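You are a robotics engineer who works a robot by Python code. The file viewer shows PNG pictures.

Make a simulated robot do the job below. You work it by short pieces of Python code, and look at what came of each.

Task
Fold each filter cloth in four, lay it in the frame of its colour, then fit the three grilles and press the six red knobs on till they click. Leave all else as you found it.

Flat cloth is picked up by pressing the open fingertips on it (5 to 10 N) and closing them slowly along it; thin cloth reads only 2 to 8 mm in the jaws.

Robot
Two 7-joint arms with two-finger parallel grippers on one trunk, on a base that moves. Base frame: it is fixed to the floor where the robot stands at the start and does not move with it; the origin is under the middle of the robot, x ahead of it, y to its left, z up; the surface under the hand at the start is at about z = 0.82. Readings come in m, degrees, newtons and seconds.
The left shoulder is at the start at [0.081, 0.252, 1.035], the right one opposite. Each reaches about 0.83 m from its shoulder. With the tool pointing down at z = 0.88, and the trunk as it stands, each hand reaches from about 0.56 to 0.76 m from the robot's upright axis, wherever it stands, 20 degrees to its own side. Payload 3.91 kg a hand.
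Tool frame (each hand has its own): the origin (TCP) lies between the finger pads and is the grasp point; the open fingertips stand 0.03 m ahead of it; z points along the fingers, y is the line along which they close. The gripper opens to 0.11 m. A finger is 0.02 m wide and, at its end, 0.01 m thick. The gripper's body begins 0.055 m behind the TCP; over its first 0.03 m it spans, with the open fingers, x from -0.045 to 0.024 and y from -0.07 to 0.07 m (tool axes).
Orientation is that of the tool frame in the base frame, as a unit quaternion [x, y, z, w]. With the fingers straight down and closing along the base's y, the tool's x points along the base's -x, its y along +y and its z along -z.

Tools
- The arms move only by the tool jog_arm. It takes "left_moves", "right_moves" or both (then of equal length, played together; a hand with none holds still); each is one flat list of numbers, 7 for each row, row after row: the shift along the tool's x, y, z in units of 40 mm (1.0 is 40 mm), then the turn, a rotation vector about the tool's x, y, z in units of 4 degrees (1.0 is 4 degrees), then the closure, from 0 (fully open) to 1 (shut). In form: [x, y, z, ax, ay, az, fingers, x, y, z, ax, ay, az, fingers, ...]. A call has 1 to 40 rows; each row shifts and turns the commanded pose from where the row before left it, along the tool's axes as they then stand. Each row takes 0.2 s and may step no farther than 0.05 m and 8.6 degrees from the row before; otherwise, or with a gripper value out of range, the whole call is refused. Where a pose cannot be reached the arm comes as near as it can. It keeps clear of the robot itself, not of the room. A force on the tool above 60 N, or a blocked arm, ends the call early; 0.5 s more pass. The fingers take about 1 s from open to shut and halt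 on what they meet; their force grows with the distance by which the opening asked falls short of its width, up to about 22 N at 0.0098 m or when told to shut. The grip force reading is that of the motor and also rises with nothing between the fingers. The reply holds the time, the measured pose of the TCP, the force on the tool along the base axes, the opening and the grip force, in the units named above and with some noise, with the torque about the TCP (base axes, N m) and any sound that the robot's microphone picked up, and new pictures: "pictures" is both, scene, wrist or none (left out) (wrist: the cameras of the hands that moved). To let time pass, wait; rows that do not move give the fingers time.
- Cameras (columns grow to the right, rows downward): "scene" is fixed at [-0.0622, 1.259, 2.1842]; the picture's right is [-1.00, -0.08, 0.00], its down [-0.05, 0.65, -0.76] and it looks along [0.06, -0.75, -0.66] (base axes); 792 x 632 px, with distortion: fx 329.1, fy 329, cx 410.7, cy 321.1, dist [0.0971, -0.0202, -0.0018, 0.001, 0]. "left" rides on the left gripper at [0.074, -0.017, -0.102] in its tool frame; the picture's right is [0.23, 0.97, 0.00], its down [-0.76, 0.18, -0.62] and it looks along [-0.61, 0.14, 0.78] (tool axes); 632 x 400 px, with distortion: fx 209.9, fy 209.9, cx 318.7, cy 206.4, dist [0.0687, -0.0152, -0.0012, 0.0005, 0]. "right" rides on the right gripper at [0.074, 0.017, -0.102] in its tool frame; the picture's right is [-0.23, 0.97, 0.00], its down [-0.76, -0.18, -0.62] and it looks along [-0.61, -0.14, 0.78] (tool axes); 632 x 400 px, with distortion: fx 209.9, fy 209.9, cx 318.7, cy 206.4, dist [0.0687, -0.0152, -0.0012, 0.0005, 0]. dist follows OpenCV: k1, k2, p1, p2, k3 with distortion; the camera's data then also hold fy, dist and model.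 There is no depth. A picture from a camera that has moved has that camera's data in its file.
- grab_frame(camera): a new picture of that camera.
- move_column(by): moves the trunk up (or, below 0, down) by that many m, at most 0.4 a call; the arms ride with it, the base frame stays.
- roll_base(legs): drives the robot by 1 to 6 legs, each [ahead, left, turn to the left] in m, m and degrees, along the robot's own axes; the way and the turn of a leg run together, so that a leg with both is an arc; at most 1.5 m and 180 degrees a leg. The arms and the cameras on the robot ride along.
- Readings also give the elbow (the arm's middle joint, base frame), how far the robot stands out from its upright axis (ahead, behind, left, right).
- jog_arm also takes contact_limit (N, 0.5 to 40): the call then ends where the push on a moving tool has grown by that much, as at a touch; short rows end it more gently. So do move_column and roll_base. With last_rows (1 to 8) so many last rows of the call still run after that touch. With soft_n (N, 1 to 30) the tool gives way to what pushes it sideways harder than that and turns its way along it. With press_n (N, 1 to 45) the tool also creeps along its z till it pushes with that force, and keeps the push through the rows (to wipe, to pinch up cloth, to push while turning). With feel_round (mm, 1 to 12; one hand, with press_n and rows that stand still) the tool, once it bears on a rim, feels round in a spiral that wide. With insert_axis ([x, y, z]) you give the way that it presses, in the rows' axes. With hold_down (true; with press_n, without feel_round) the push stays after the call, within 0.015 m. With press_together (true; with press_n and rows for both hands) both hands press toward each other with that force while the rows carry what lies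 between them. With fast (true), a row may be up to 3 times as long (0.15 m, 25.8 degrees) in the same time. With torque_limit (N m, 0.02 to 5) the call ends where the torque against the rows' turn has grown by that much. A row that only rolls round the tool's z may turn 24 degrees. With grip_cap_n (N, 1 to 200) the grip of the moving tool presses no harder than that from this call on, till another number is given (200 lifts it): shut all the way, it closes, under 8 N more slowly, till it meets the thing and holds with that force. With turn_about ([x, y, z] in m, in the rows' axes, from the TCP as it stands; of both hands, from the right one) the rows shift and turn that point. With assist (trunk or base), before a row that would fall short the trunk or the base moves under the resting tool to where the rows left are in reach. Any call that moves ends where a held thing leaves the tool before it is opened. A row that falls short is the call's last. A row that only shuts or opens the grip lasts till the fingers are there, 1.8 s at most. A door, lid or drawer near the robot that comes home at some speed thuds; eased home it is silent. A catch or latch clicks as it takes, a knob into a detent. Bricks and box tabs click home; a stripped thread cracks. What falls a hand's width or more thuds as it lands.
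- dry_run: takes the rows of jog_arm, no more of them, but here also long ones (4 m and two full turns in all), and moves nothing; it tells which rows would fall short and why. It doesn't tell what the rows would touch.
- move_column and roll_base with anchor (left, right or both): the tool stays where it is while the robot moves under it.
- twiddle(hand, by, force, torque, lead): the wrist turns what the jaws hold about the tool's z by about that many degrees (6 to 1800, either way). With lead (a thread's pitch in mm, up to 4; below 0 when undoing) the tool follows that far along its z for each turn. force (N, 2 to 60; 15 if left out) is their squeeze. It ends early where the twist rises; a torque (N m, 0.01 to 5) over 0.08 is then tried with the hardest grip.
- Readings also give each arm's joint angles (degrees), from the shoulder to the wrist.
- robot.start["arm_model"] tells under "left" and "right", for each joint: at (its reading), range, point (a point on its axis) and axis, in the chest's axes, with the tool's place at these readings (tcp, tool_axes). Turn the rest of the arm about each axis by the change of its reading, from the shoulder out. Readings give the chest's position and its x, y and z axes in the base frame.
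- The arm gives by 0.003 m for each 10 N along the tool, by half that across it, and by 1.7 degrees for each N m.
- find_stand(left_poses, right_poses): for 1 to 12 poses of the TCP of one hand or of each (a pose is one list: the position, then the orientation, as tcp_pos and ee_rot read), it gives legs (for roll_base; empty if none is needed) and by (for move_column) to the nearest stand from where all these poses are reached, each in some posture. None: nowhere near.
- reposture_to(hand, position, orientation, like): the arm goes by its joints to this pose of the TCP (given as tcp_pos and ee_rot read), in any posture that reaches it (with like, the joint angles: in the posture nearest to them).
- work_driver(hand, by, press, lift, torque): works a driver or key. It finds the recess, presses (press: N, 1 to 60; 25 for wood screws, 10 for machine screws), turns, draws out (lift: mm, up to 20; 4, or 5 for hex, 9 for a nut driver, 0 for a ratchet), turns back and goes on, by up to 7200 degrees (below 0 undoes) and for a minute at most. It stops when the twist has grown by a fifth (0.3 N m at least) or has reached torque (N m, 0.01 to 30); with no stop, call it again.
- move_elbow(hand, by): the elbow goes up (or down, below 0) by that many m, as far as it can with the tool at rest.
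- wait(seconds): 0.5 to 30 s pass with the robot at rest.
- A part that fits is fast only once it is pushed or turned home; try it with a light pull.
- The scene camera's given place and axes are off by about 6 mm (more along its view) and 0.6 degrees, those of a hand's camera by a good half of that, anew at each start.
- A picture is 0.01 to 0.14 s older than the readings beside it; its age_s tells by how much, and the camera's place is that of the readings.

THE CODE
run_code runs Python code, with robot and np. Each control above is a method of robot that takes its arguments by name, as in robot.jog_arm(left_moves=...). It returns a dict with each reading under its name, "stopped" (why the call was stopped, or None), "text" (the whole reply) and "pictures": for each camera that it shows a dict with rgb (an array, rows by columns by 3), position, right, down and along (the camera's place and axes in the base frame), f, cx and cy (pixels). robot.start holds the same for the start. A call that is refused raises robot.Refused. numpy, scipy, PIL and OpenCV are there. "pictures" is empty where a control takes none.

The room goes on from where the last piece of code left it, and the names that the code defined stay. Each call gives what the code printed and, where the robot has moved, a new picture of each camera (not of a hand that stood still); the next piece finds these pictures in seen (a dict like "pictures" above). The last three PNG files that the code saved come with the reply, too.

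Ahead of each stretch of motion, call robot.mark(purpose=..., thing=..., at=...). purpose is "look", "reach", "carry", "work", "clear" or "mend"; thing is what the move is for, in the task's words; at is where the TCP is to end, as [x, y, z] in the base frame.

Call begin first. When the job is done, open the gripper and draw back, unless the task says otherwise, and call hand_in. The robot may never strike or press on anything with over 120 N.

Request:
begin()

```text
The code runs in /workdir/runs/start0.
t: 0.0
left_tcp_pos: [0.3684, 0.2214, 1.1626]
left_ee_rot: [0.002, 1.0, 0.002, -0.001]
left_force: [0.0, 0.0, 0.0]
left_ft_torque: [0.0, 0.0, 0.0]
left_opening: 0.1102
left_grasp_force: 0.1
left_joint angles: [164.1, 46.2, -80.4, 107.0, 131.8, -115.7, 73.0]
left_elbow: [0.2698, 0.472, 1.2019]
right_tcp_pos: [0.4511, -0.1349, 1.0683]
right_ee_rot: [-0.002, 1.0, 0.001, 0.003]
right_force: [0.0, 0.0, 0.0]
right_ft_torque: [0.0, 0.0, 0.0]
right_opening: 0.1102
right_grasp_force: 0.1
right_joint angles: [137.3, 30.6, -67.1, 102.8, -70.7, 115.3, -101.3]
right_elbow: [0.3711, -0.398, 1.1171]
trunk travel left (down, up): [-0.297, 0.218]
robot x, y, heading: [0.0004, -0.002, 0.1]
stands out: [0.5, 0.32, 0.54, 0.47]
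chest position: [0.0646, -0.0001, 1.0464]
chest axes: [[0.831, 0.0, -0.5562], [0.0, 1.0, 0.0], [0.5562, 0.0, 0.831]]
at 0 s; pictures: scene, right, left
```

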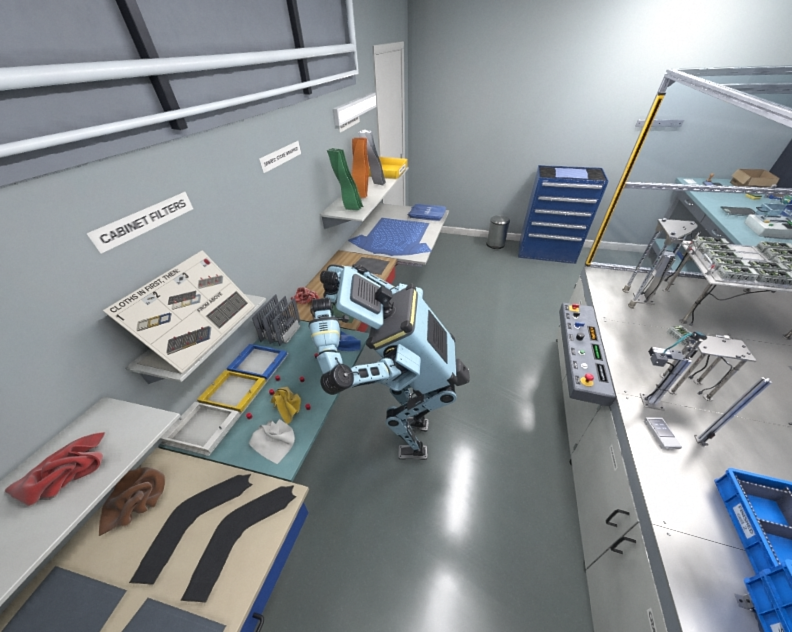

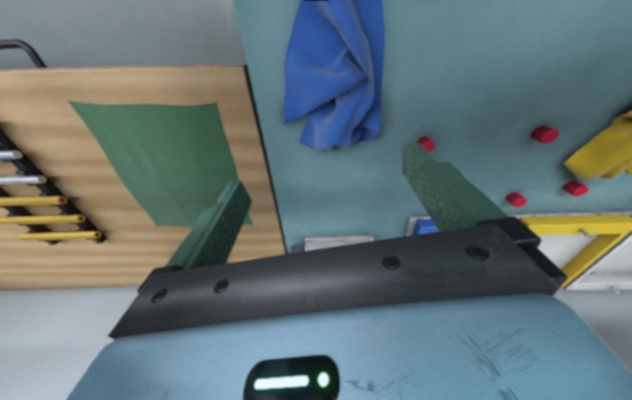

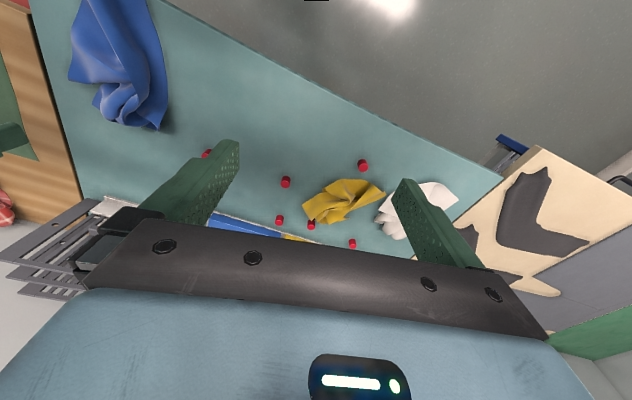

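```python
import cv2, numpy as np
from PIL import Image
print(robot.start.keys())
for k,v in robot.start['pictures'].items():
    print(k, {a:(b if a!='rgb' else b.shape) for a,b in v.items()})
print(robot.start['arm_model'])
im=robot.start['pictures']['scene']['rgb']
def crop(im,x0,y0,x1,y1,s,name):
    c=im[y0:y1,x0:x1]
    c=cv2.resize(c,None,fx=s,fy=s,interpolation=cv2.INTER_CUBIC)
    Image.fromarray(c).save(name)
crop(im,90,235,270,385,6,'a.png')
crop(im,150,270,380,490,5,'b.png')
print([m for m in dir(robot) if not m.startswith('_')])
```

```text
dict_keys(['stopped', 'text', 't', 'left_tcp_pos', 'left_ee_rot', 'left_force', 'left_ft_torque', 'left_opening', 'left_grasp_force', 'left_joint angles', 'left_elbow', 'right_tcp_pos', 'right_ee_rot', 'right_force', 'right_ft_torque', 'right_opening', 'right_grasp_force', 'right_joint angles', 'right_elbow', 'trunk travel left (down, up)', 'robot x, y, heading', 'stands out', 'chest position', 'chest axes', 'pictures', 'arm_model'])
scene {'position': array([-0.0622,  1.259 ,  2.1842]), 'right': array([-0.9967, -0.0815,  0.    ]), 'down': array([-0.0534,  0.6529, -0.7556]), 'along': array([ 0.0616, -0.7531, -0.655 ]), 'f': 329.1, 'cx': 410.7, 'cy': 321.1, 'fy': 329.0, 'dist': array([ 0.0971, -0.0202, -0.0018,  0.001 ,  0.    ]), 'model': 'radial', 'age_s': 0.032, 'rgb': (632, 792, 3)}
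right {'position': array([ 0.3764, -0.1188,  1.1687]), 'right': array([0.2233, 0.9747, 0.0032]), 'down': array([ 0.7581, -0.1757,  0.628 ]), 'along': array([ 0.6127, -0.1378, -0.7782]), 'f': 209.9, 'cx': 318.7, 'cy': 206.4, 'fy': 209.9, 'dist': array([ 0.0687, -0.0152, -0.0012,  0.0005,  0.    ]), 'model': 'radial', 'age_s': 0.029, 'rgb': (400, 632, 3)}
left {'position': array([0.2948, 0.2047, 1.2635]), 'right': array([-0.2246,  0.9744,  0.0023]), 'down': array([0.7625, 0.1742, 0.623 ]), 'along': array([ 0.6067,  0.1418, -0.7822]), 'f': 209.9, 'cx': 318.7, 'cy': 206.4, 'fy': 209.9, 'dist': array([ 0.0687, -0.0152, -0.0012,  0.0005,  0.    ]), 'model': 'radial', 'age_s': 0.051, 'rgb': (400, 632, 3)}
{'left': {'at': [164.15, 46.19, -80.4, 107.02, 131.81, -115.71, 73.04], 'range': [[-66.0, 170.0], [-23.0, 147.0], [-147.0, 147.0], [2.0, 144.0], [-164.0, 164.0], [-115.0, 115.0], [-172.0, 172.0]], 'point': [[0.02, 0.182, 0.0], [0.02, 0.252, 0.0], [0.0389, 0.3241, 0.0665], [0.084, 0.4717, 0.2435], [0.0874, 0.4015, 0.3185], [0.0826, 0.221, 0.4236], [0.1131, 0.2212, 0.3778]], 'axis': [[0.0, -1.0, 0.0], [-0.962, 0.0, 0.2732], [-0.1891, -0.7217, -0.6659], [0.9814, -0.1155, -0.1536], [0.0229, 0.8639, -0.5032], [-0.7964, -0.2885, -0.5315], [-0.5544, -0.0027, 0.8322]], 'slides': [False, False, False, False, False, False, False], 'tcp': [0.188, 0.2215, 0.2655], 'tool_axes': [[-0.8322, 0.0034, -0.5544], [0.0013, 1.0, 0.0042], [0.5544, 0.0027, -0.8322]]}, 'right': {'at': [137.25, 30.65, -67.13, 102.83, -70.66, 115.33, -101.27], 'range': [[-66.0, 170.0], [-23.0, 147.0], [-147.0, 147.0], [2.0, 144.0], [-164.0, 164.0], [-115.0, 115.0], [-172.0, 172.0]], 'point': [[0.02, -0.182, 0.0], [0.02, -0.252, 0.0], [0.0783, -0.3029, 0.0631], [0.2153, -0.3979, 0.2285], [0.2231, -0.3204, 0.2956], [0.2028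, -0.1353, 0.3903], [0.2336, -0.1352, 0.3447]], 'axis': [[0.0, -1.0, 0.0], [0.7344, 0.0, -0.6788], [0.584, -0.5098, 0.6318], [-0.8111, -0.3344, 0.4799], [-0.0972, 0.8861, 0.4532], [-0.8129, 0.1921, -0.5499], [0.5606, 0.0021, -0.8281]], 'slides': [False, False, False, False, False, False, False], 'tcp': [0.3093, -0.1349, 0.2329], 'tool_axes': [[-0.8281, -0.0034, -0.5606], [-0.004, 1.0, -0.0001], [0.5606, 0.0021, -0.8281]]}}
['Refused', 'start']
at 0 s; pictures: a.png, b.png
```

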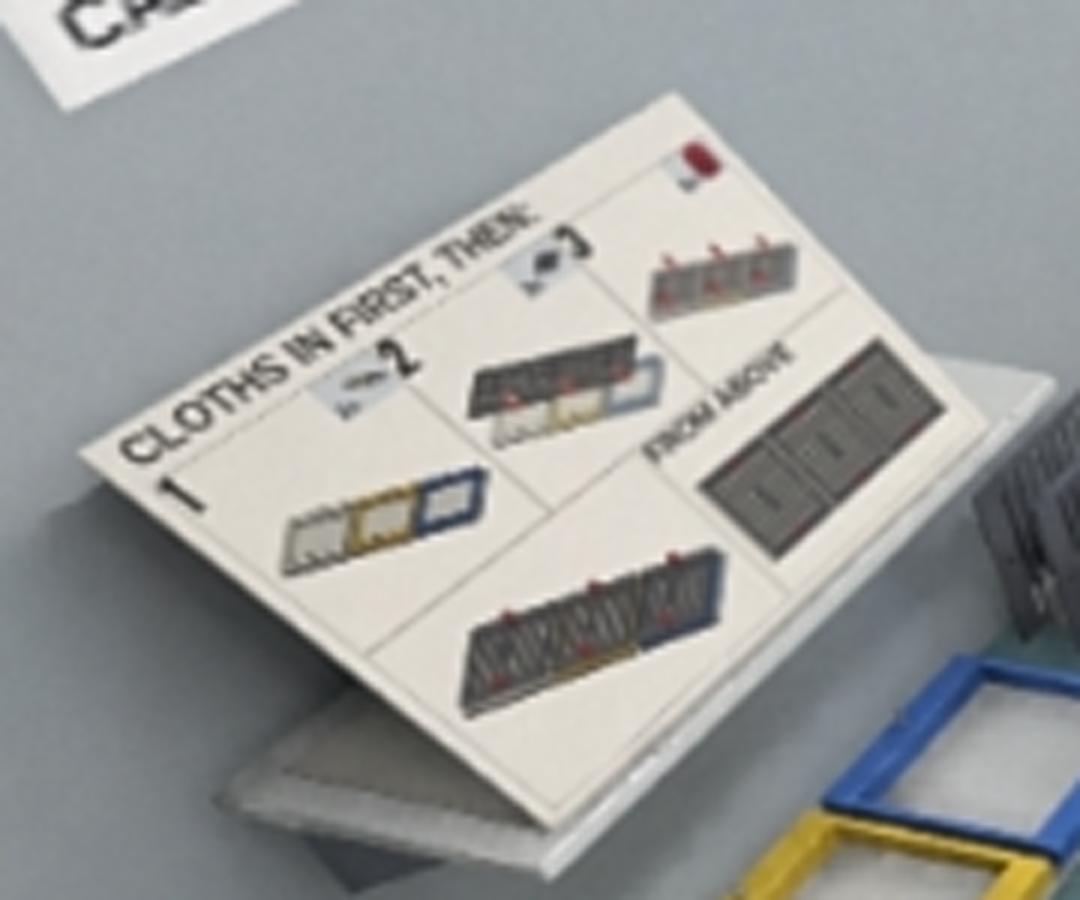

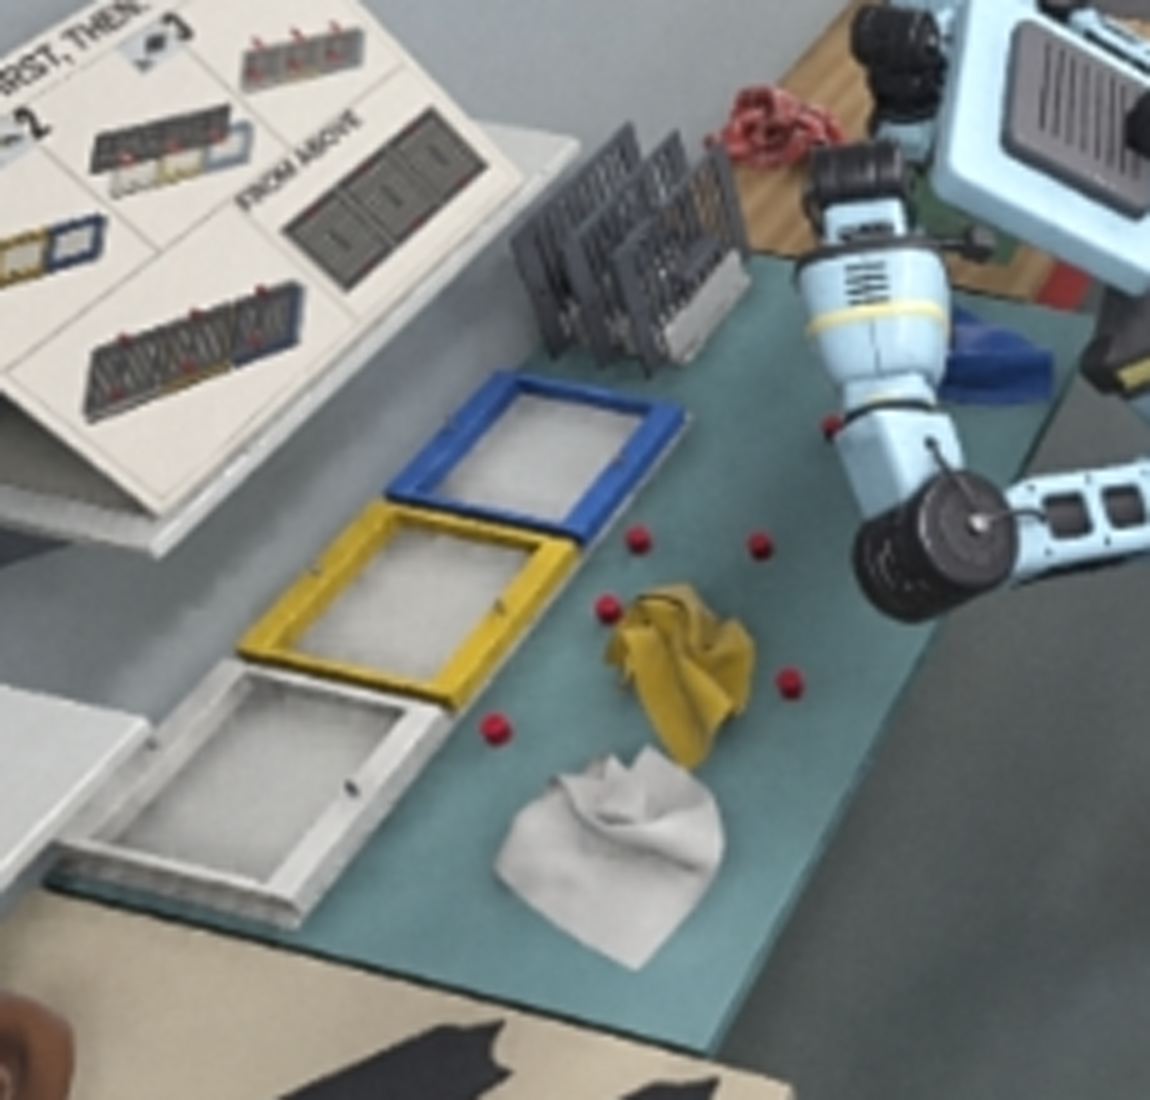

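```python
from scipy.spatial.transform import Rotation as R
def camR(p):
    return np.array([p['right'],p['down'],p['along']],float)
def Kmat(p):
    return np.array([[p['f'],0,p['cx']],[0,p.get('fy',p['f']),p['cy']],[0,0,1.]])
def proj(p,P):
    P=np.asarray(P,float); sh=P.shape[:-1]
    Q=(P.reshape(-1,3)-p['position'])@camR(p).T
    z=np.maximum(Q[:,2],1e-6)
    x=Q[:,0]/z;y=Q[:,1]/z
    k1,k2,p1,p2,k3=p['dist']
    r2=x*x+y*y
    f=1+k1*r2+k2*r2**2+k3*r2**3
    xd=x*f+2*p1*x*y+p2*(r2+2*x*x); yd=y*f+p1*(r2+2*y*y)+2*p2*x*y
    uv=np.stack([p['f']*xd+p['cx'],p.get('fy',p['f'])*yd+p['cy']],-1)
    uv[(r2>4.2)|(Q[:,2]<=0)]=-1000
    return uv.reshape(sh+(2,))
def ray(p,uv):
    uv=np.asarray(uv,float).reshape(-1,1,2)
    n=cv2.undistortPointsIter(uv,Kmat(p),np.array(p['dist'],float),None,None,(3,50,1e-9)).reshape(-1,2)
    d=np.c_[n,np.ones(len(n))]@camR(p)
    return d/np.linalg.norm(d,axis=1,keepdims=True)
def onz(p,uv,z):
    d=ray(p,uv); t=(z-p['position'][2])/d[:,2]
    return p['position']+d*t[:,None]
def tri(obs):
    A=np.zeros((3,3));b=np.zeros(3)
    for p,uv in obs:
        d=ray(p,uv)[0]; M=np.eye(3)-np.outer(d,d); A+=M;b+=M@p['position']
    X=np.linalg.solve(A,b)
    return X,[np.round(proj(p,X)-np.array(uv),1) for p,uv in obs]
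def topmap(p,z,x0=0.2,x1=0.95,y0=-0.45,y1=0.95,res=0.001,name=None,grid=0.1):
    # up = +x, left = +y
    xs=np.arange(x1,x0,-res); ys=np.arange(y1,y0,-res)
    X,Y=np.meshgrid(xs,ys,indexing='ij')
    uv=proj(p,np.stack([X,Y,np.full_like(X,z)],-1)).astype(np.float32)
    o=cv2.remap(np.ascontiguousarray(p['rgb']),uv[...,0],uv[...,1],cv2.INTER_CUBIC)
    raw=o.copy()
    if grid:
        ov=o.copy()
        for gx in np.arange(np.ceil(x0/grid)*grid,x1,grid):
            r=int(round((x1-gx)/res)); cv2.line(ov,(0,r),(o.shape[1],r),(255,255,255),1); cv2.putText(o,'%.2f'%gx,(2,r-2),0,0.45,(255,0,255),1);cv2.putText(ov,'%.2f'%gx,(2,r-2),0,0.45,(255,0,255),1)
        for gy in np.arange(np.ceil(y0/grid)*grid,y1,grid):
            c=int(round((y1-gy)/res)); cv2.line(ov,(c,0),(c,o.shape[0]),(255,255,255),1); cv2.putText(o,'%.2f'%gy,(c+2,12),0,0.45,(255,0,255),1);cv2.putText(ov,'%.2f'%gy,(c+2,12),0,0.45,(255,0,255),1)
        o=cv2.addWeighted(o,0.7,ov,0.3,0)
    if name: Image.fromarray(o).save(name)
    return raw
P0=robot.start['pictures']
topmap(P0['scene'],0.82,name='a.png'); topmap(P0['left'],0.82,name='b.png'); topmap(P0['right'],0.82,name='c.png')
```

```text
at 0 s; pictures: a.png, b.png, c.png
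```

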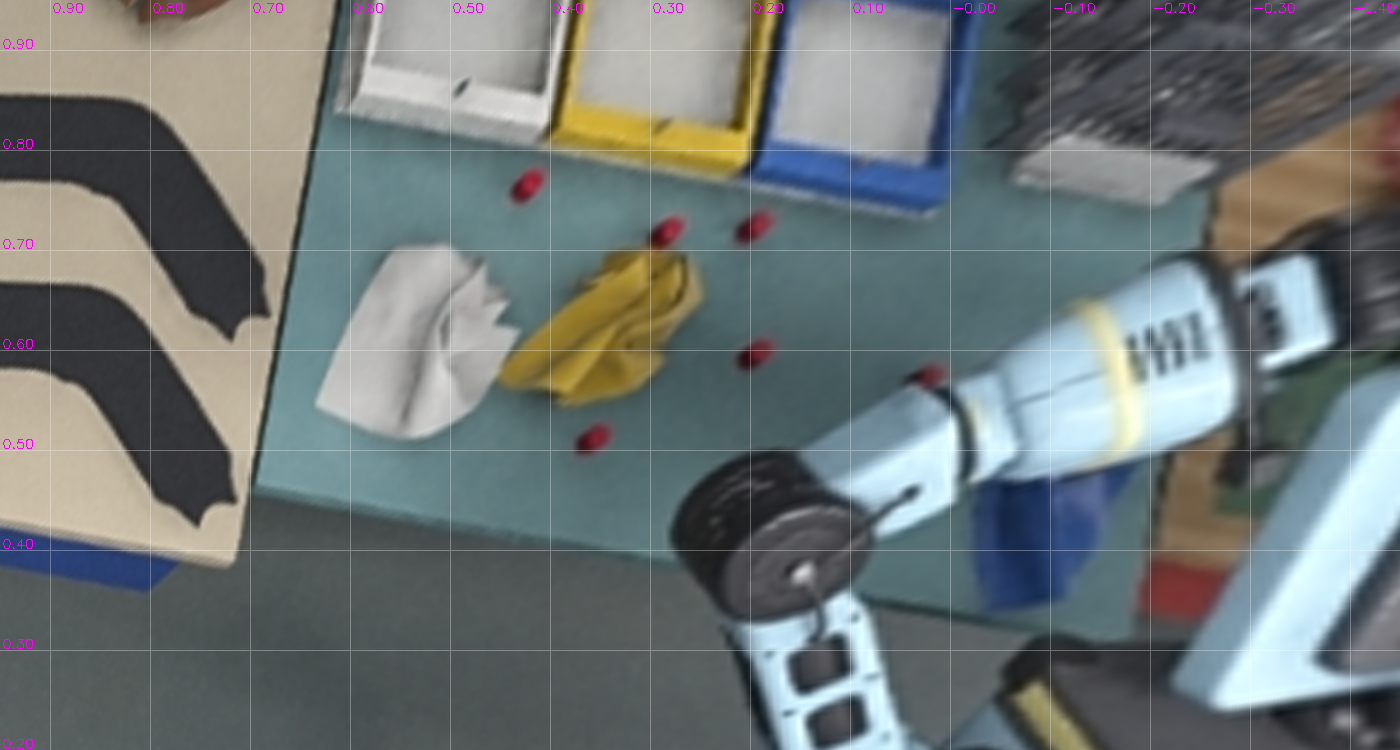

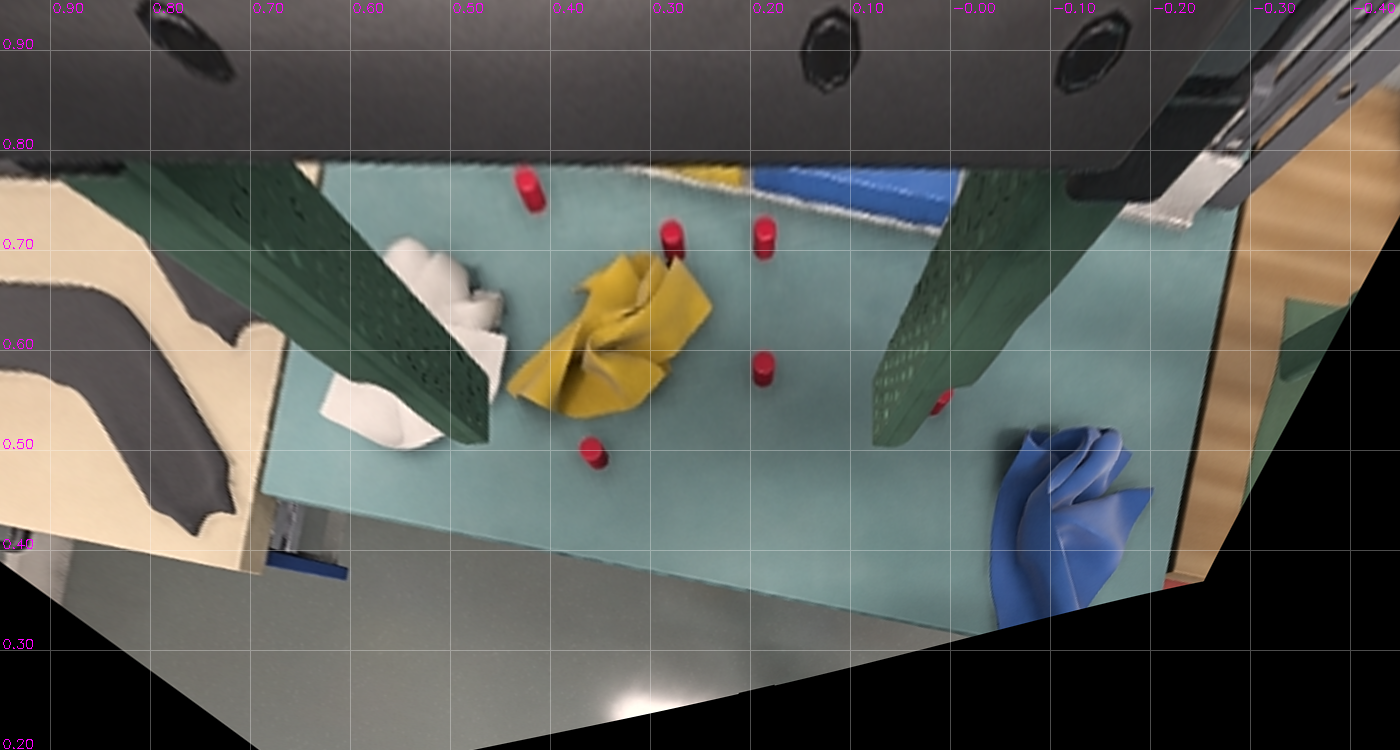

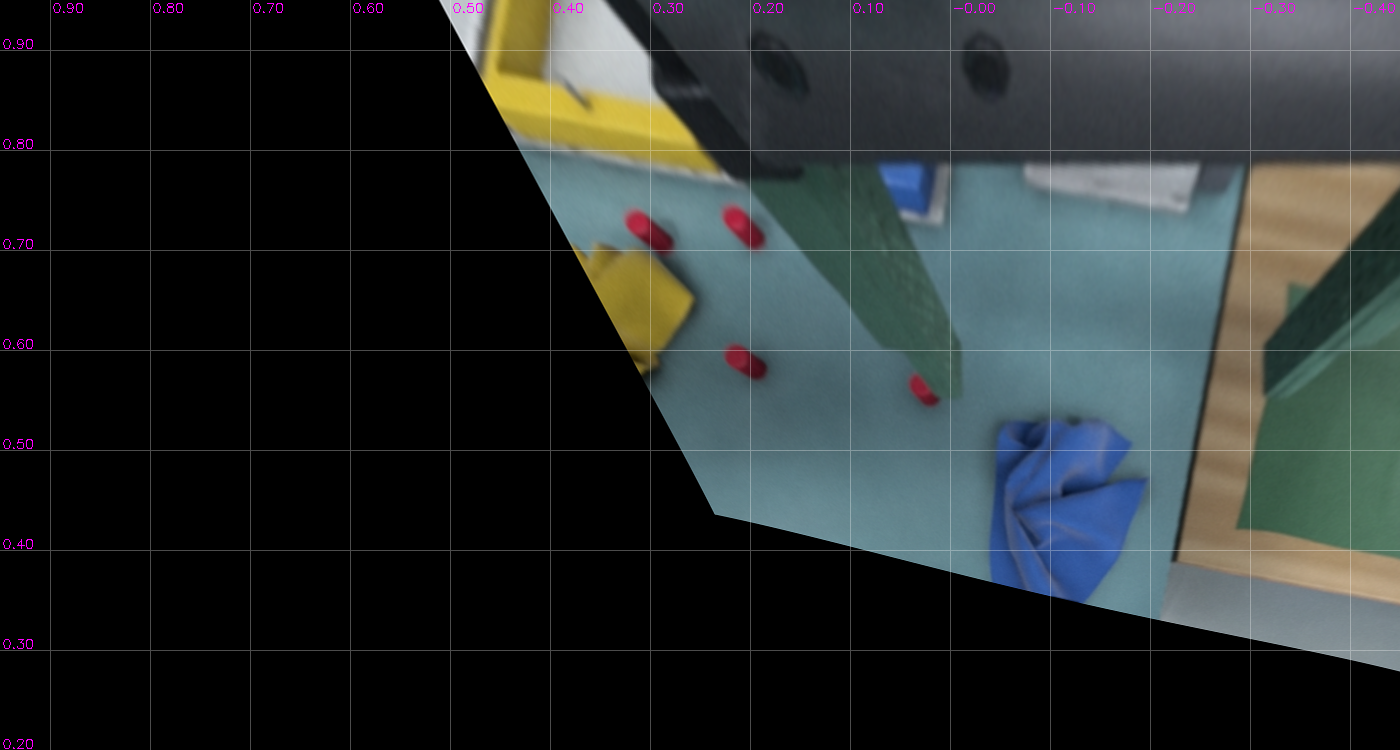

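```python
def grab(cam,n=1):
    ps=[]
    for i in range(n):
        r=robot.grab_frame(camera=cam); ps.append(r['pictures'][cam])
    p=dict(ps[-1]); 
    if n>1: p['rgb']=np.clip(np.mean([q['rgb'].astype(float) for q in ps],0)+0.5,0,255).astype(np.uint8)
    return p
S0=grab('scene',6); L0=grab('left',4); R0=grab('right',4)
topmap(S0,0.82,x0=0.25,x1=1.3,y0=-0.5,y1=0.85,name='a.png')
crop(L0['rgb'],270,140,480,270,6,'b.png')
crop(R0['rgb'],260,0,450,170,6,'c.png')
r=robot.grab_frame(camera='scene'); print(r['text'])
```

```text
taken
at 0 s; pictures: a.png, b.png, c.png
```

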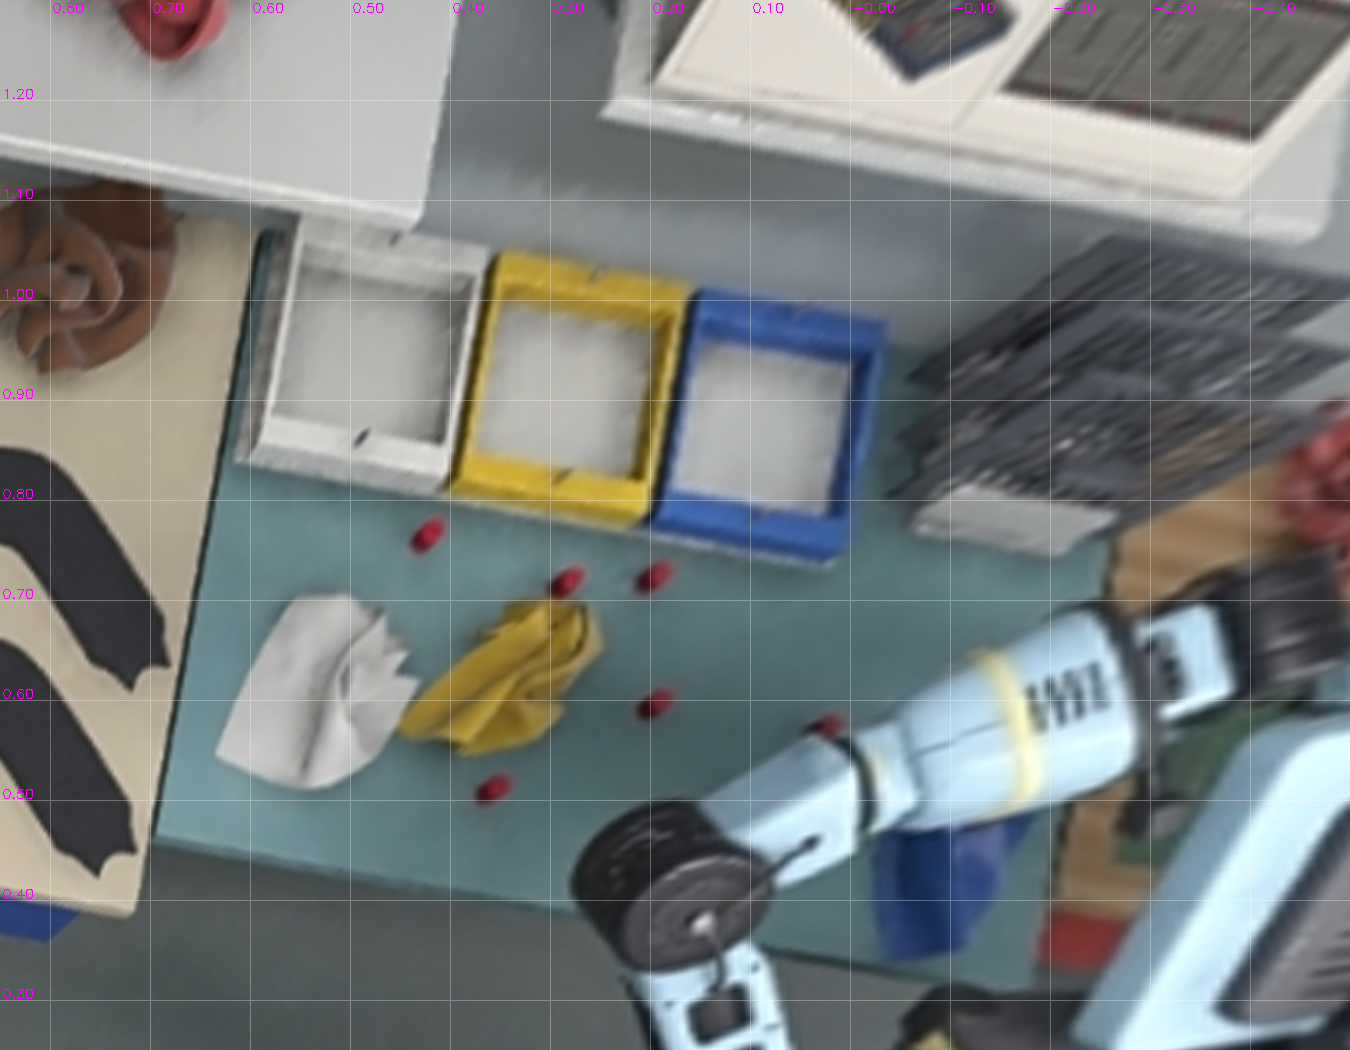

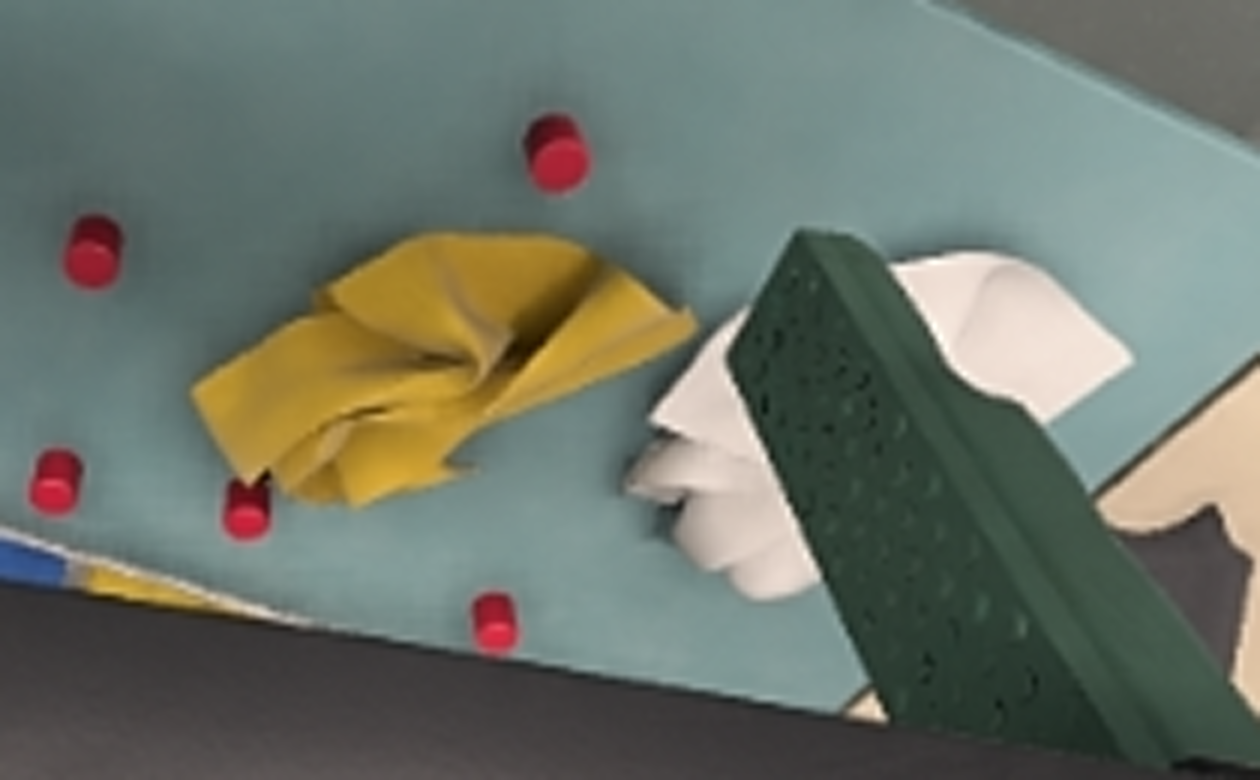

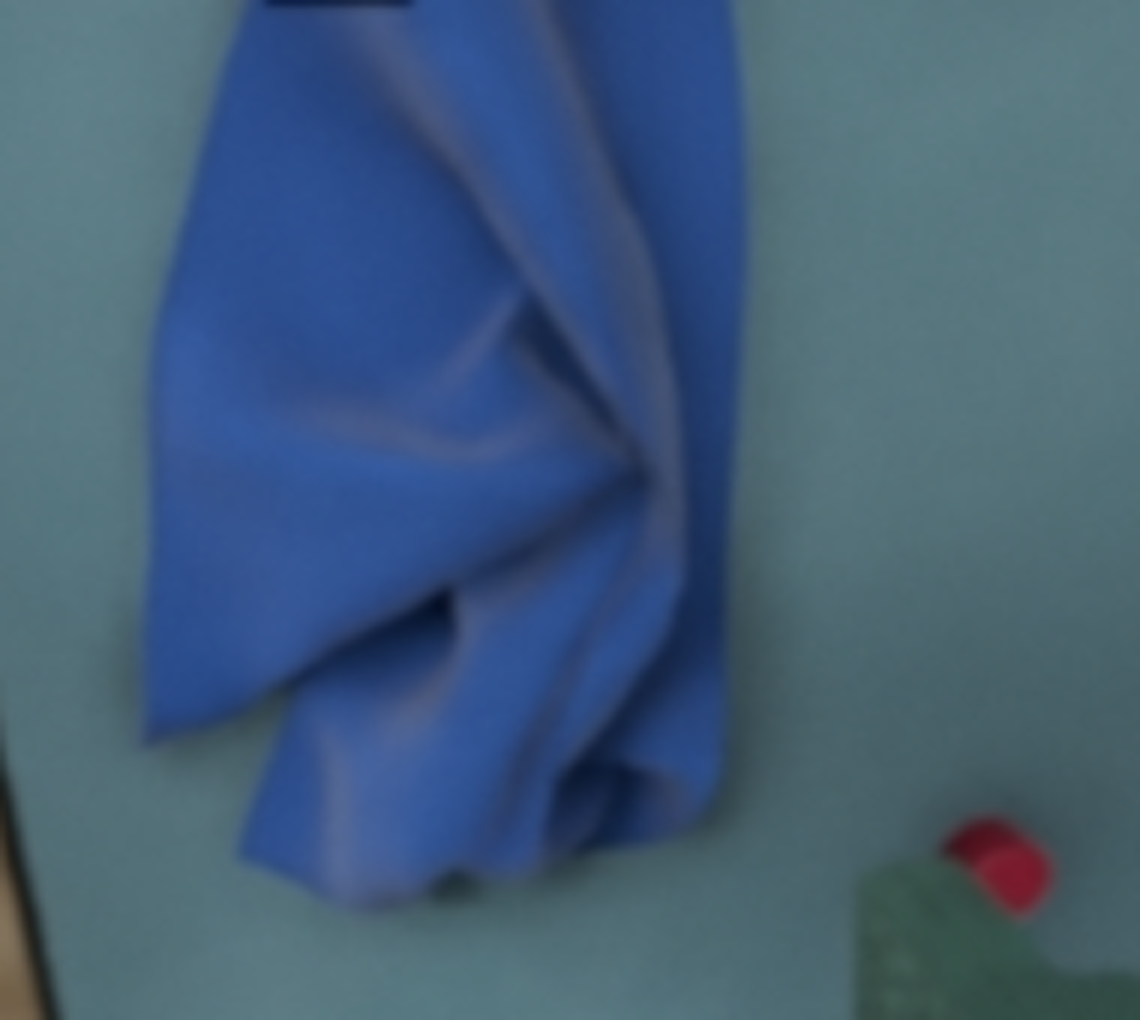

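```python
import time
AM=robot.start['arm_model']
def fk_chest(h,q,allp=False):
    m=AM[h]; dq=np.radians(np.array(q)-np.array(m['at']))
    Rr=np.eye(3); t=np.zeros(3); pts=[];axs=[]
    for i in range(7):
        a=np.array(m['axis'][i]);a=a/np.linalg.norm(a); p=np.array(m['point'][i])
        pts.append(Rr@p+t); axs.append(Rr@a)
        Ri=R.from_rotvec(a*dq[i]).as_matrix()
        t=Rr@(p-Ri@p)+t; Rr=Rr@Ri
    pos=Rr@np.array(m['tcp'])+t; Rt=Rr@np.array(m['tool_axes']).T
    return (pos,Rt,np.array(pts),np.array(axs)) if allp else (pos,Rt)
def chest(st): return np.array(st['chest position']),np.array(st['chest axes']).T
def fk(h,q,ch):
    p,Rt=fk_chest(h,q); return ch[0]+ch[1]@p, ch[1]@Rt
def ik(h,pos,Rt,ch,q0,iters=80,margin=2):
    pc=ch[1].T@(np.array(pos)-ch[0]); Rc=ch[1].T@Rt
    q=np.array(q0,float); rg=np.array(AM[h]['range']); lo=rg[:,0]+margin;hi=rg[:,1]-margin
    for it in range(iters):
        p,Rq,pts,axs=fk_chest(h,q,True)
        e=np.r_[pc-p,0.2*R.from_matrix(Rc@Rq.T).as_rotvec()]
        if np.linalg.norm(e)<2e-4: break
        J=np.r_[np.cross(axs,p-pts).T,0.2*axs.T]
        free=np.ones(7)
        for k in range(3):
            Jf=J*free
            dq=np.degrees(Jf.T@np.linalg.solve(Jf@Jf.T+1e-4*np.eye(6),e))
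            bad=((q<=lo+1e-6)&(dq<0))|((q>=hi-1e-6)&(dq>0))
            if not bad.any():break
            free[bad]=0
        dq*=min(1,15/np.abs(dq).max())
        q=np.clip(q+dq,lo,hi)
    return q,np.linalg.norm(e)
st=robot.start; ch=chest(st)
print(fk('left',st['left_joint angles'],ch)[0],fk('right',st['right_joint angles'],ch)[0])
Rd=np.diag([-1,1,-1.])
for h,s in(('left',1),('right',-1)):
  for z in (0.85,1.0,1.15):
    print(h,z)
    for x in np.arange(0.3,0.85,0.05):
        row=''
        for y in (-0.2,-0.1,0,0.1,0.2,0.3,0.4):
            q,e=ik(h,[x,s*y,z],Rd,ch,st[h+'_joint angles'])
            row+=' ok ' if e<1e-3 else ' -- '
        print('%.2f'%x,row)
  break
```

```text
[0.36870946 0.22144256 1.16227717] [ 0.45126327 -0.13460569  1.06839933]
left 0.85
0.30  --  ok  ok  ok  --  --  -- 
0.35  ok  ok  ok  ok  ok  ok  ok 
0.40  ok  ok  ok  ok  ok  ok  ok 
0.45  --  ok  ok  ok  ok  ok  ok 
0.50  --  ok  ok  ok  ok  ok  ok 
0.55  --  ok  ok  ok  ok  ok  ok 
0.60  --  ok  ok  ok  ok  ok  ok 
0.65  --  --  ok  ok  ok  ok  ok 
0.70  --  --  --  ok  ok  ok  ok 
0.75  --  --  --  --  --  --  -- 
0.80  --  --  --  --  --  --  -- 
left 1.0
0.30  ok  ok  ok  ok  ok  ok  ok 
0.35  ok  ok  ok  ok  ok  ok  ok 
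0.40  ok  ok  ok  ok  ok  ok  ok 
0.45  --  ok  ok  ok  ok  ok  ok 
0.50  --  ok  ok  ok  ok  ok  ok 
0.55  --  ok  ok  ok  ok  ok  ok 
0.60  --  --  ok  ok  ok  ok  ok 
0.65  --  --  ok  ok  ok  ok  ok 
0.70  --  --  --  --  ok  ok  -- 
0.75  --  --  --  --  --  --  -- 
0.80  --  --  --  --  --  --  -- 
left 1.15
0.30  --  ok  ok  ok  ok  --  -- 
0.35  --  ok  ok  ok  ok  --  -- 
0.40  --  ok  ok  ok  ok  --  -- 
0.45  --  ok  ok  ok  ok  --  -- 
0.50  --  ok  ok  ok  ok  ok  -- 
0.55  --  --  ok  ok  ok  ok  ok 
0.60  --  --  --  ok  ok  ok  ok 
0.65  --  --  --  --  --  --  -- 
0.70  --  --  --  --  --  --  -- 
0.75  --  --  --  --  --  --  -- 
0.80  --  --  --  --  --  --  --
at 0 s; pictures: none, as the robot has not moved
```

```python
crop(S0['rgb'],280,240,500,480,5,'a.png')
crop(S0['rgb'],60,240,330,470,5,'b.png')
crop(L0['rgb'],0,170,200,320,6,'c.png')
th=np.radians(-10)
def Rz(a): return R.from_euler('z',a,degrees=True).as_matrix()
def quat(M): return R.from_matrix(M).as_quat().tolist()
for P in ([1.0,0.25,0.87],[0.92,0.28,0.87],[0.8,0.28,0.87]):
    r=robot.find_stand(left_poses=[P+quat(Rz(-10)@Rd)]); print(r['text'])
print(onz(S0,[[413,453],[420,425]],0.02))
```

```text
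legs: [[0.3, 0.075, 0.0], [0.0, 0.0, -15.0]]
by: 0.1
legs: [[0.3, 0.075, 0.0], [0.0, 0.0, -15.0]]
by: 0.1
legs: [[0.225, 0.0, 0.0]]
by: 0.0
[[ 0.01432342  0.13590726  0.02      ]
 [-0.02086816 -0.07763935  0.02      ]]
at 0 s; pictures: scene, a.png, b.png, c.png
```

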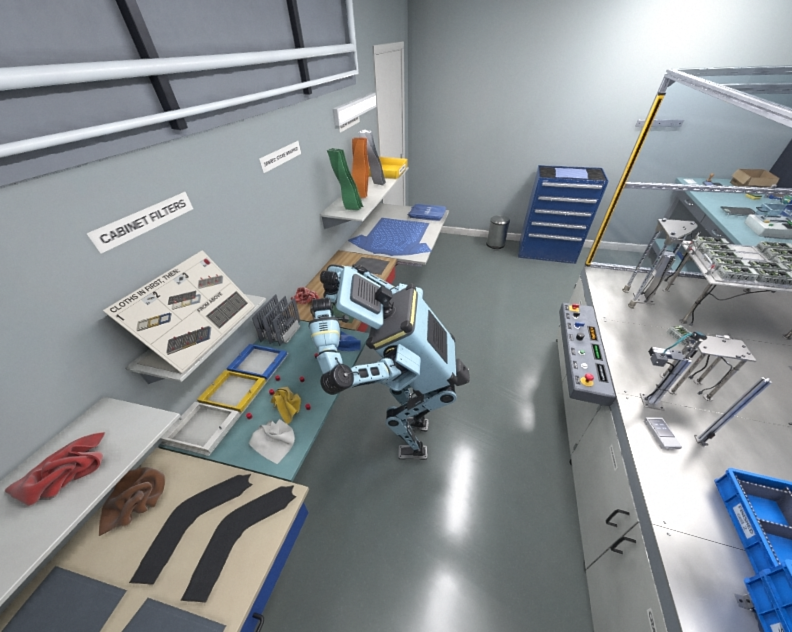

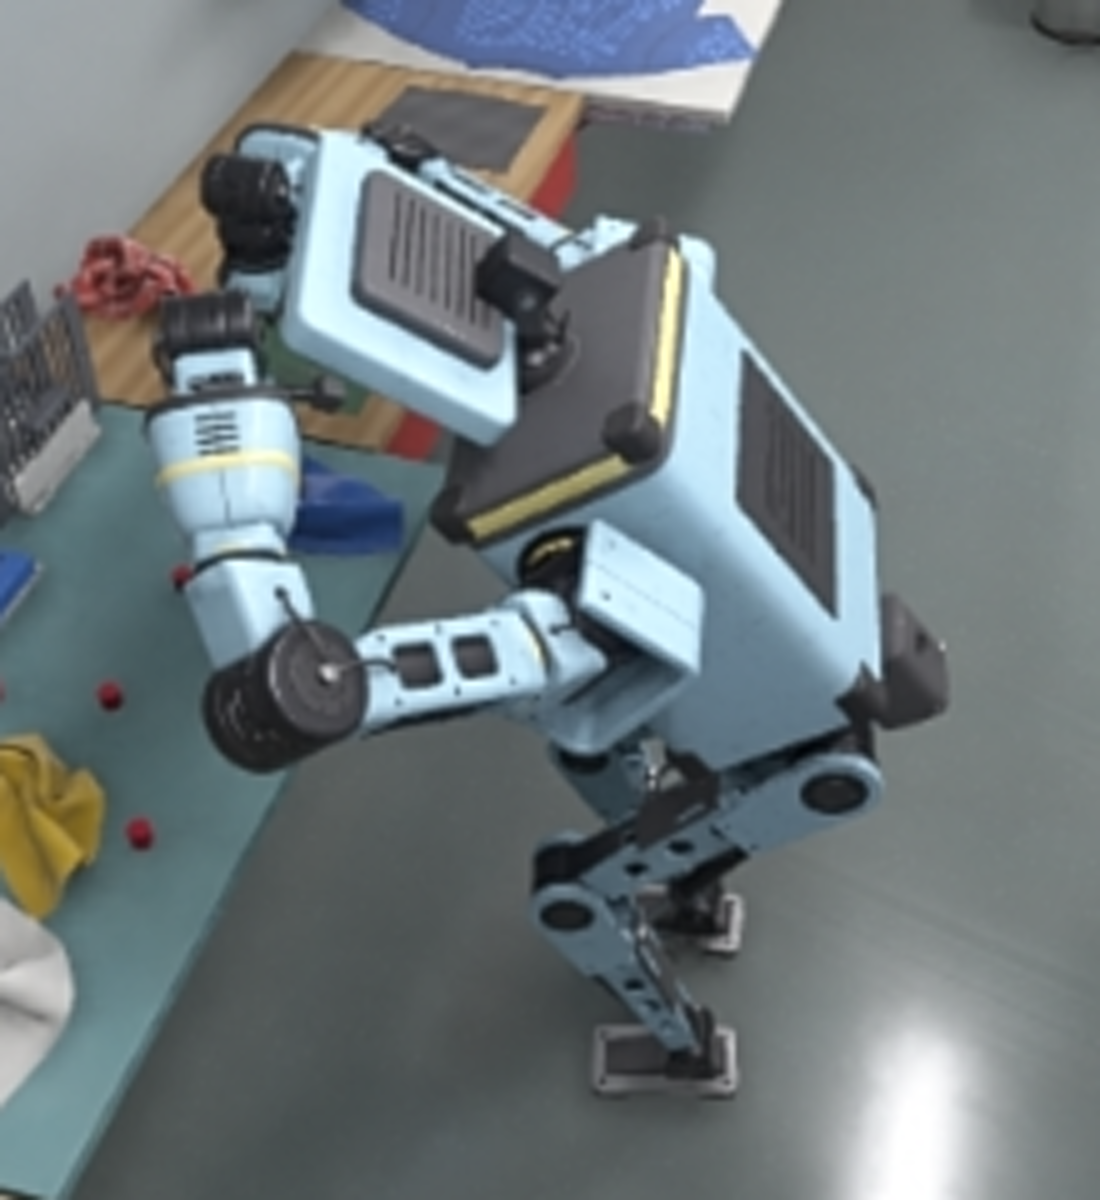

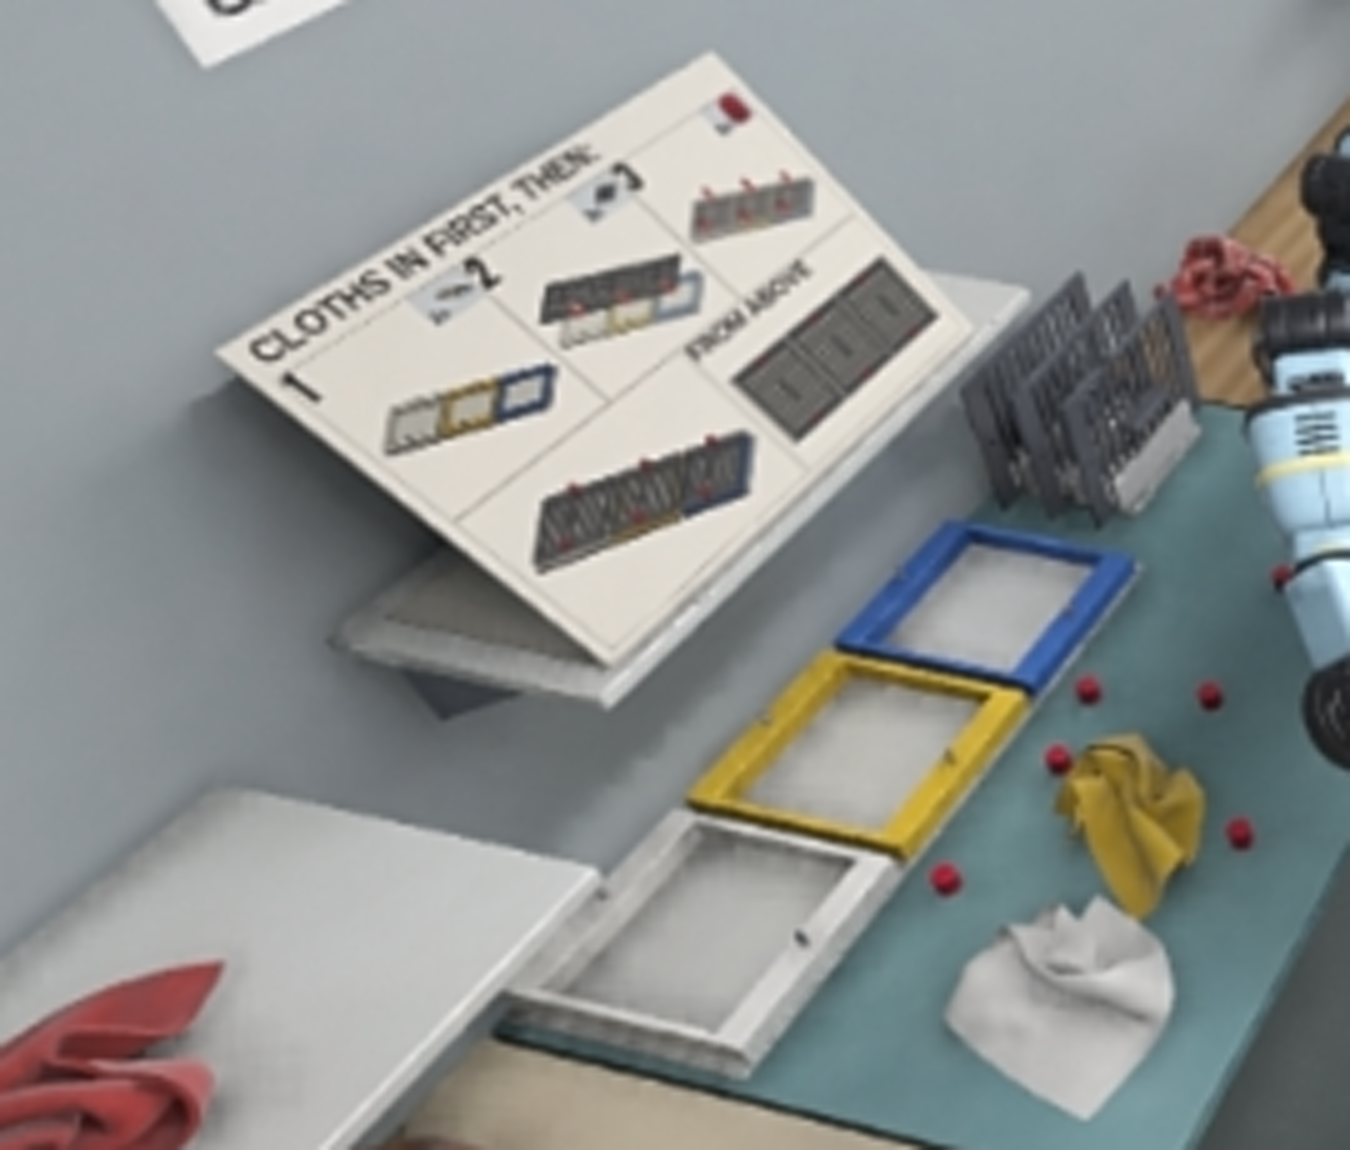

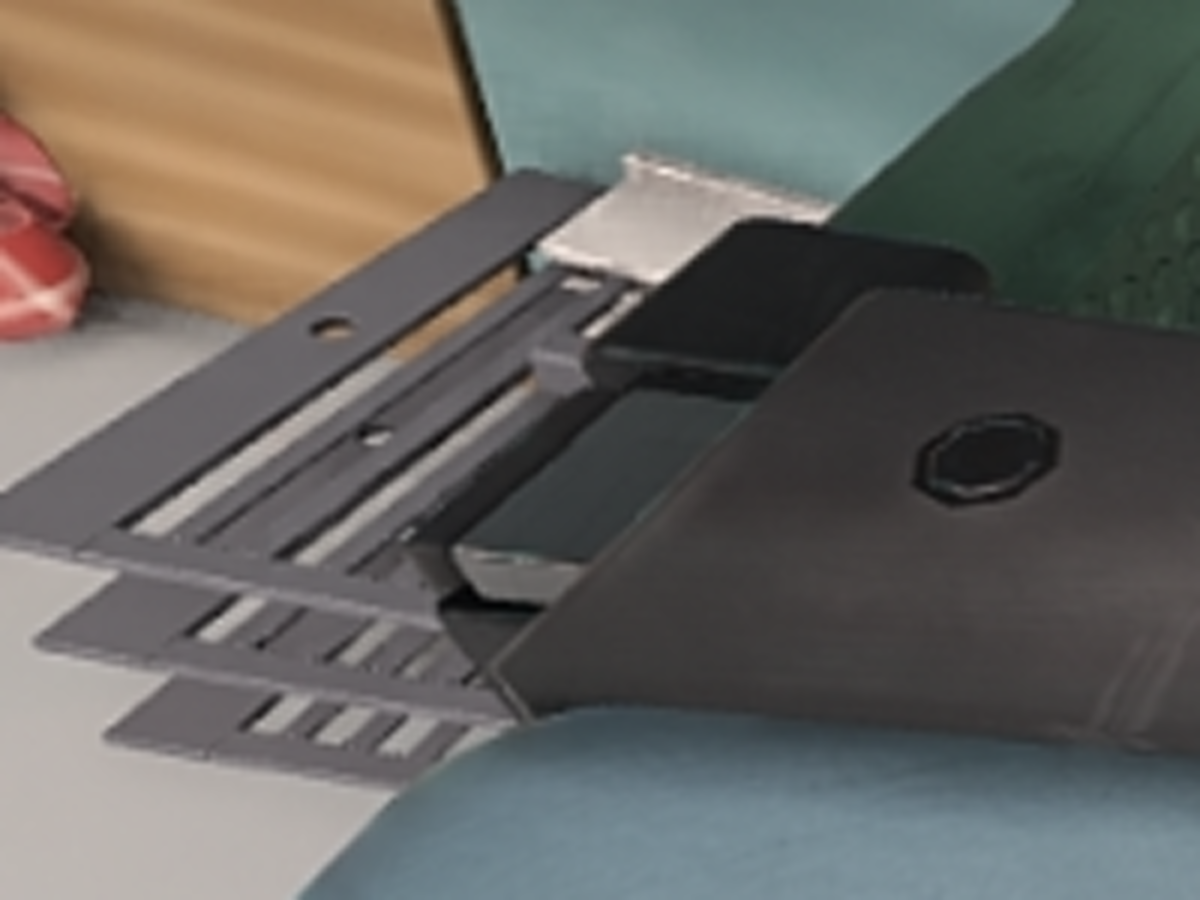

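```python
def onplane(p,uv,n,d0):
    d=ray(p,uv); t=(d0-p['position']@n)/(d@n); return p['position']+d*t[:,None]
# bench corners
print('scene',onz(S0,[[293,480.5],[369,333]],0.82))
print('left edge pts',onz(L0,[[502,178],[425,141],[160,0.5]],0.82))
TH=-9.7
EV=Rz(TH)[:,0]; EU=Rz(TH)[:,1]; O=np.array([0.308,-0.19,0])
def T(v,u,z): return O+EV*v+EU*u+np.array([0,0,z])
def toT(P): 
    P=np.asarray(P,float)-O; return np.stack([P@EV,P@EU,P[...,2]],-1)
np.set_printoptions(precision=4,suppress=True,linewidth=160)
for vw in (0.62,0.65,0.7):
    A=onplane(S0,[[127,368.5],[105,397.5],[103,310.5]],EV,O@EV+vw)
    print(vw,toT(A))
    print('  board shelf front',toT(onz(S0,[[181.5,380],[266,298]],A[0,2])))
    print('  left shelf front',toT(onz(S0,[[180,414]],A[1,2])))
print(toT(onz(R0,[[100,290],[200,289]],0.82)))
print(toT([0,0,0]))
```

```text
scene [[ 0.45482548  0.69678817  0.82      ]
 [ 0.30931017 -0.17889899  0.82      ]]
left edge pts [[ 0.45987994  0.68660768  0.82      ]
 [ 0.41520461  0.46567454  0.82      ]
 [ 0.31634361 -0.02739574  0.82      ]]
0.62 [[0.62   0.799  1.2097]
 [0.62   0.9042 1.1741]
 [0.62   0.7414 1.4405]]
  board shelf front [[0.394  0.8006 1.2097]
 [0.389  0.2862 1.2097]]
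  left shelf front [[0.3244 0.9048 1.1741]]
0.65 [[0.65   0.7852 1.1859]
 [0.65   0.8929 1.1494]
 [0.65   0.7262 1.4223]]
  board shelf front [[0.4184 0.7868 1.1859]
 [0.4134 0.2599 1.1859]]
  left shelf front [[0.3472 0.8936 1.1494]]
0.7 [[0.7    0.7621 1.1463]
 [0.7    0.8741 1.1083]
 [0.7    0.7008 1.3921]]
  board shelf front [[0.4593 0.7638 1.1463]
 [0.454  0.216  1.1463]]
  left shelf front [[0.3851 0.8748 1.1083]]
[[ 0.6109 -0.5824  0.82  ]
 [ 0.6343 -0.3068  0.82  ]]
[-0.3356  0.1354  0.    ]
at 0 s; pictures: none, as the robot has not moved
```

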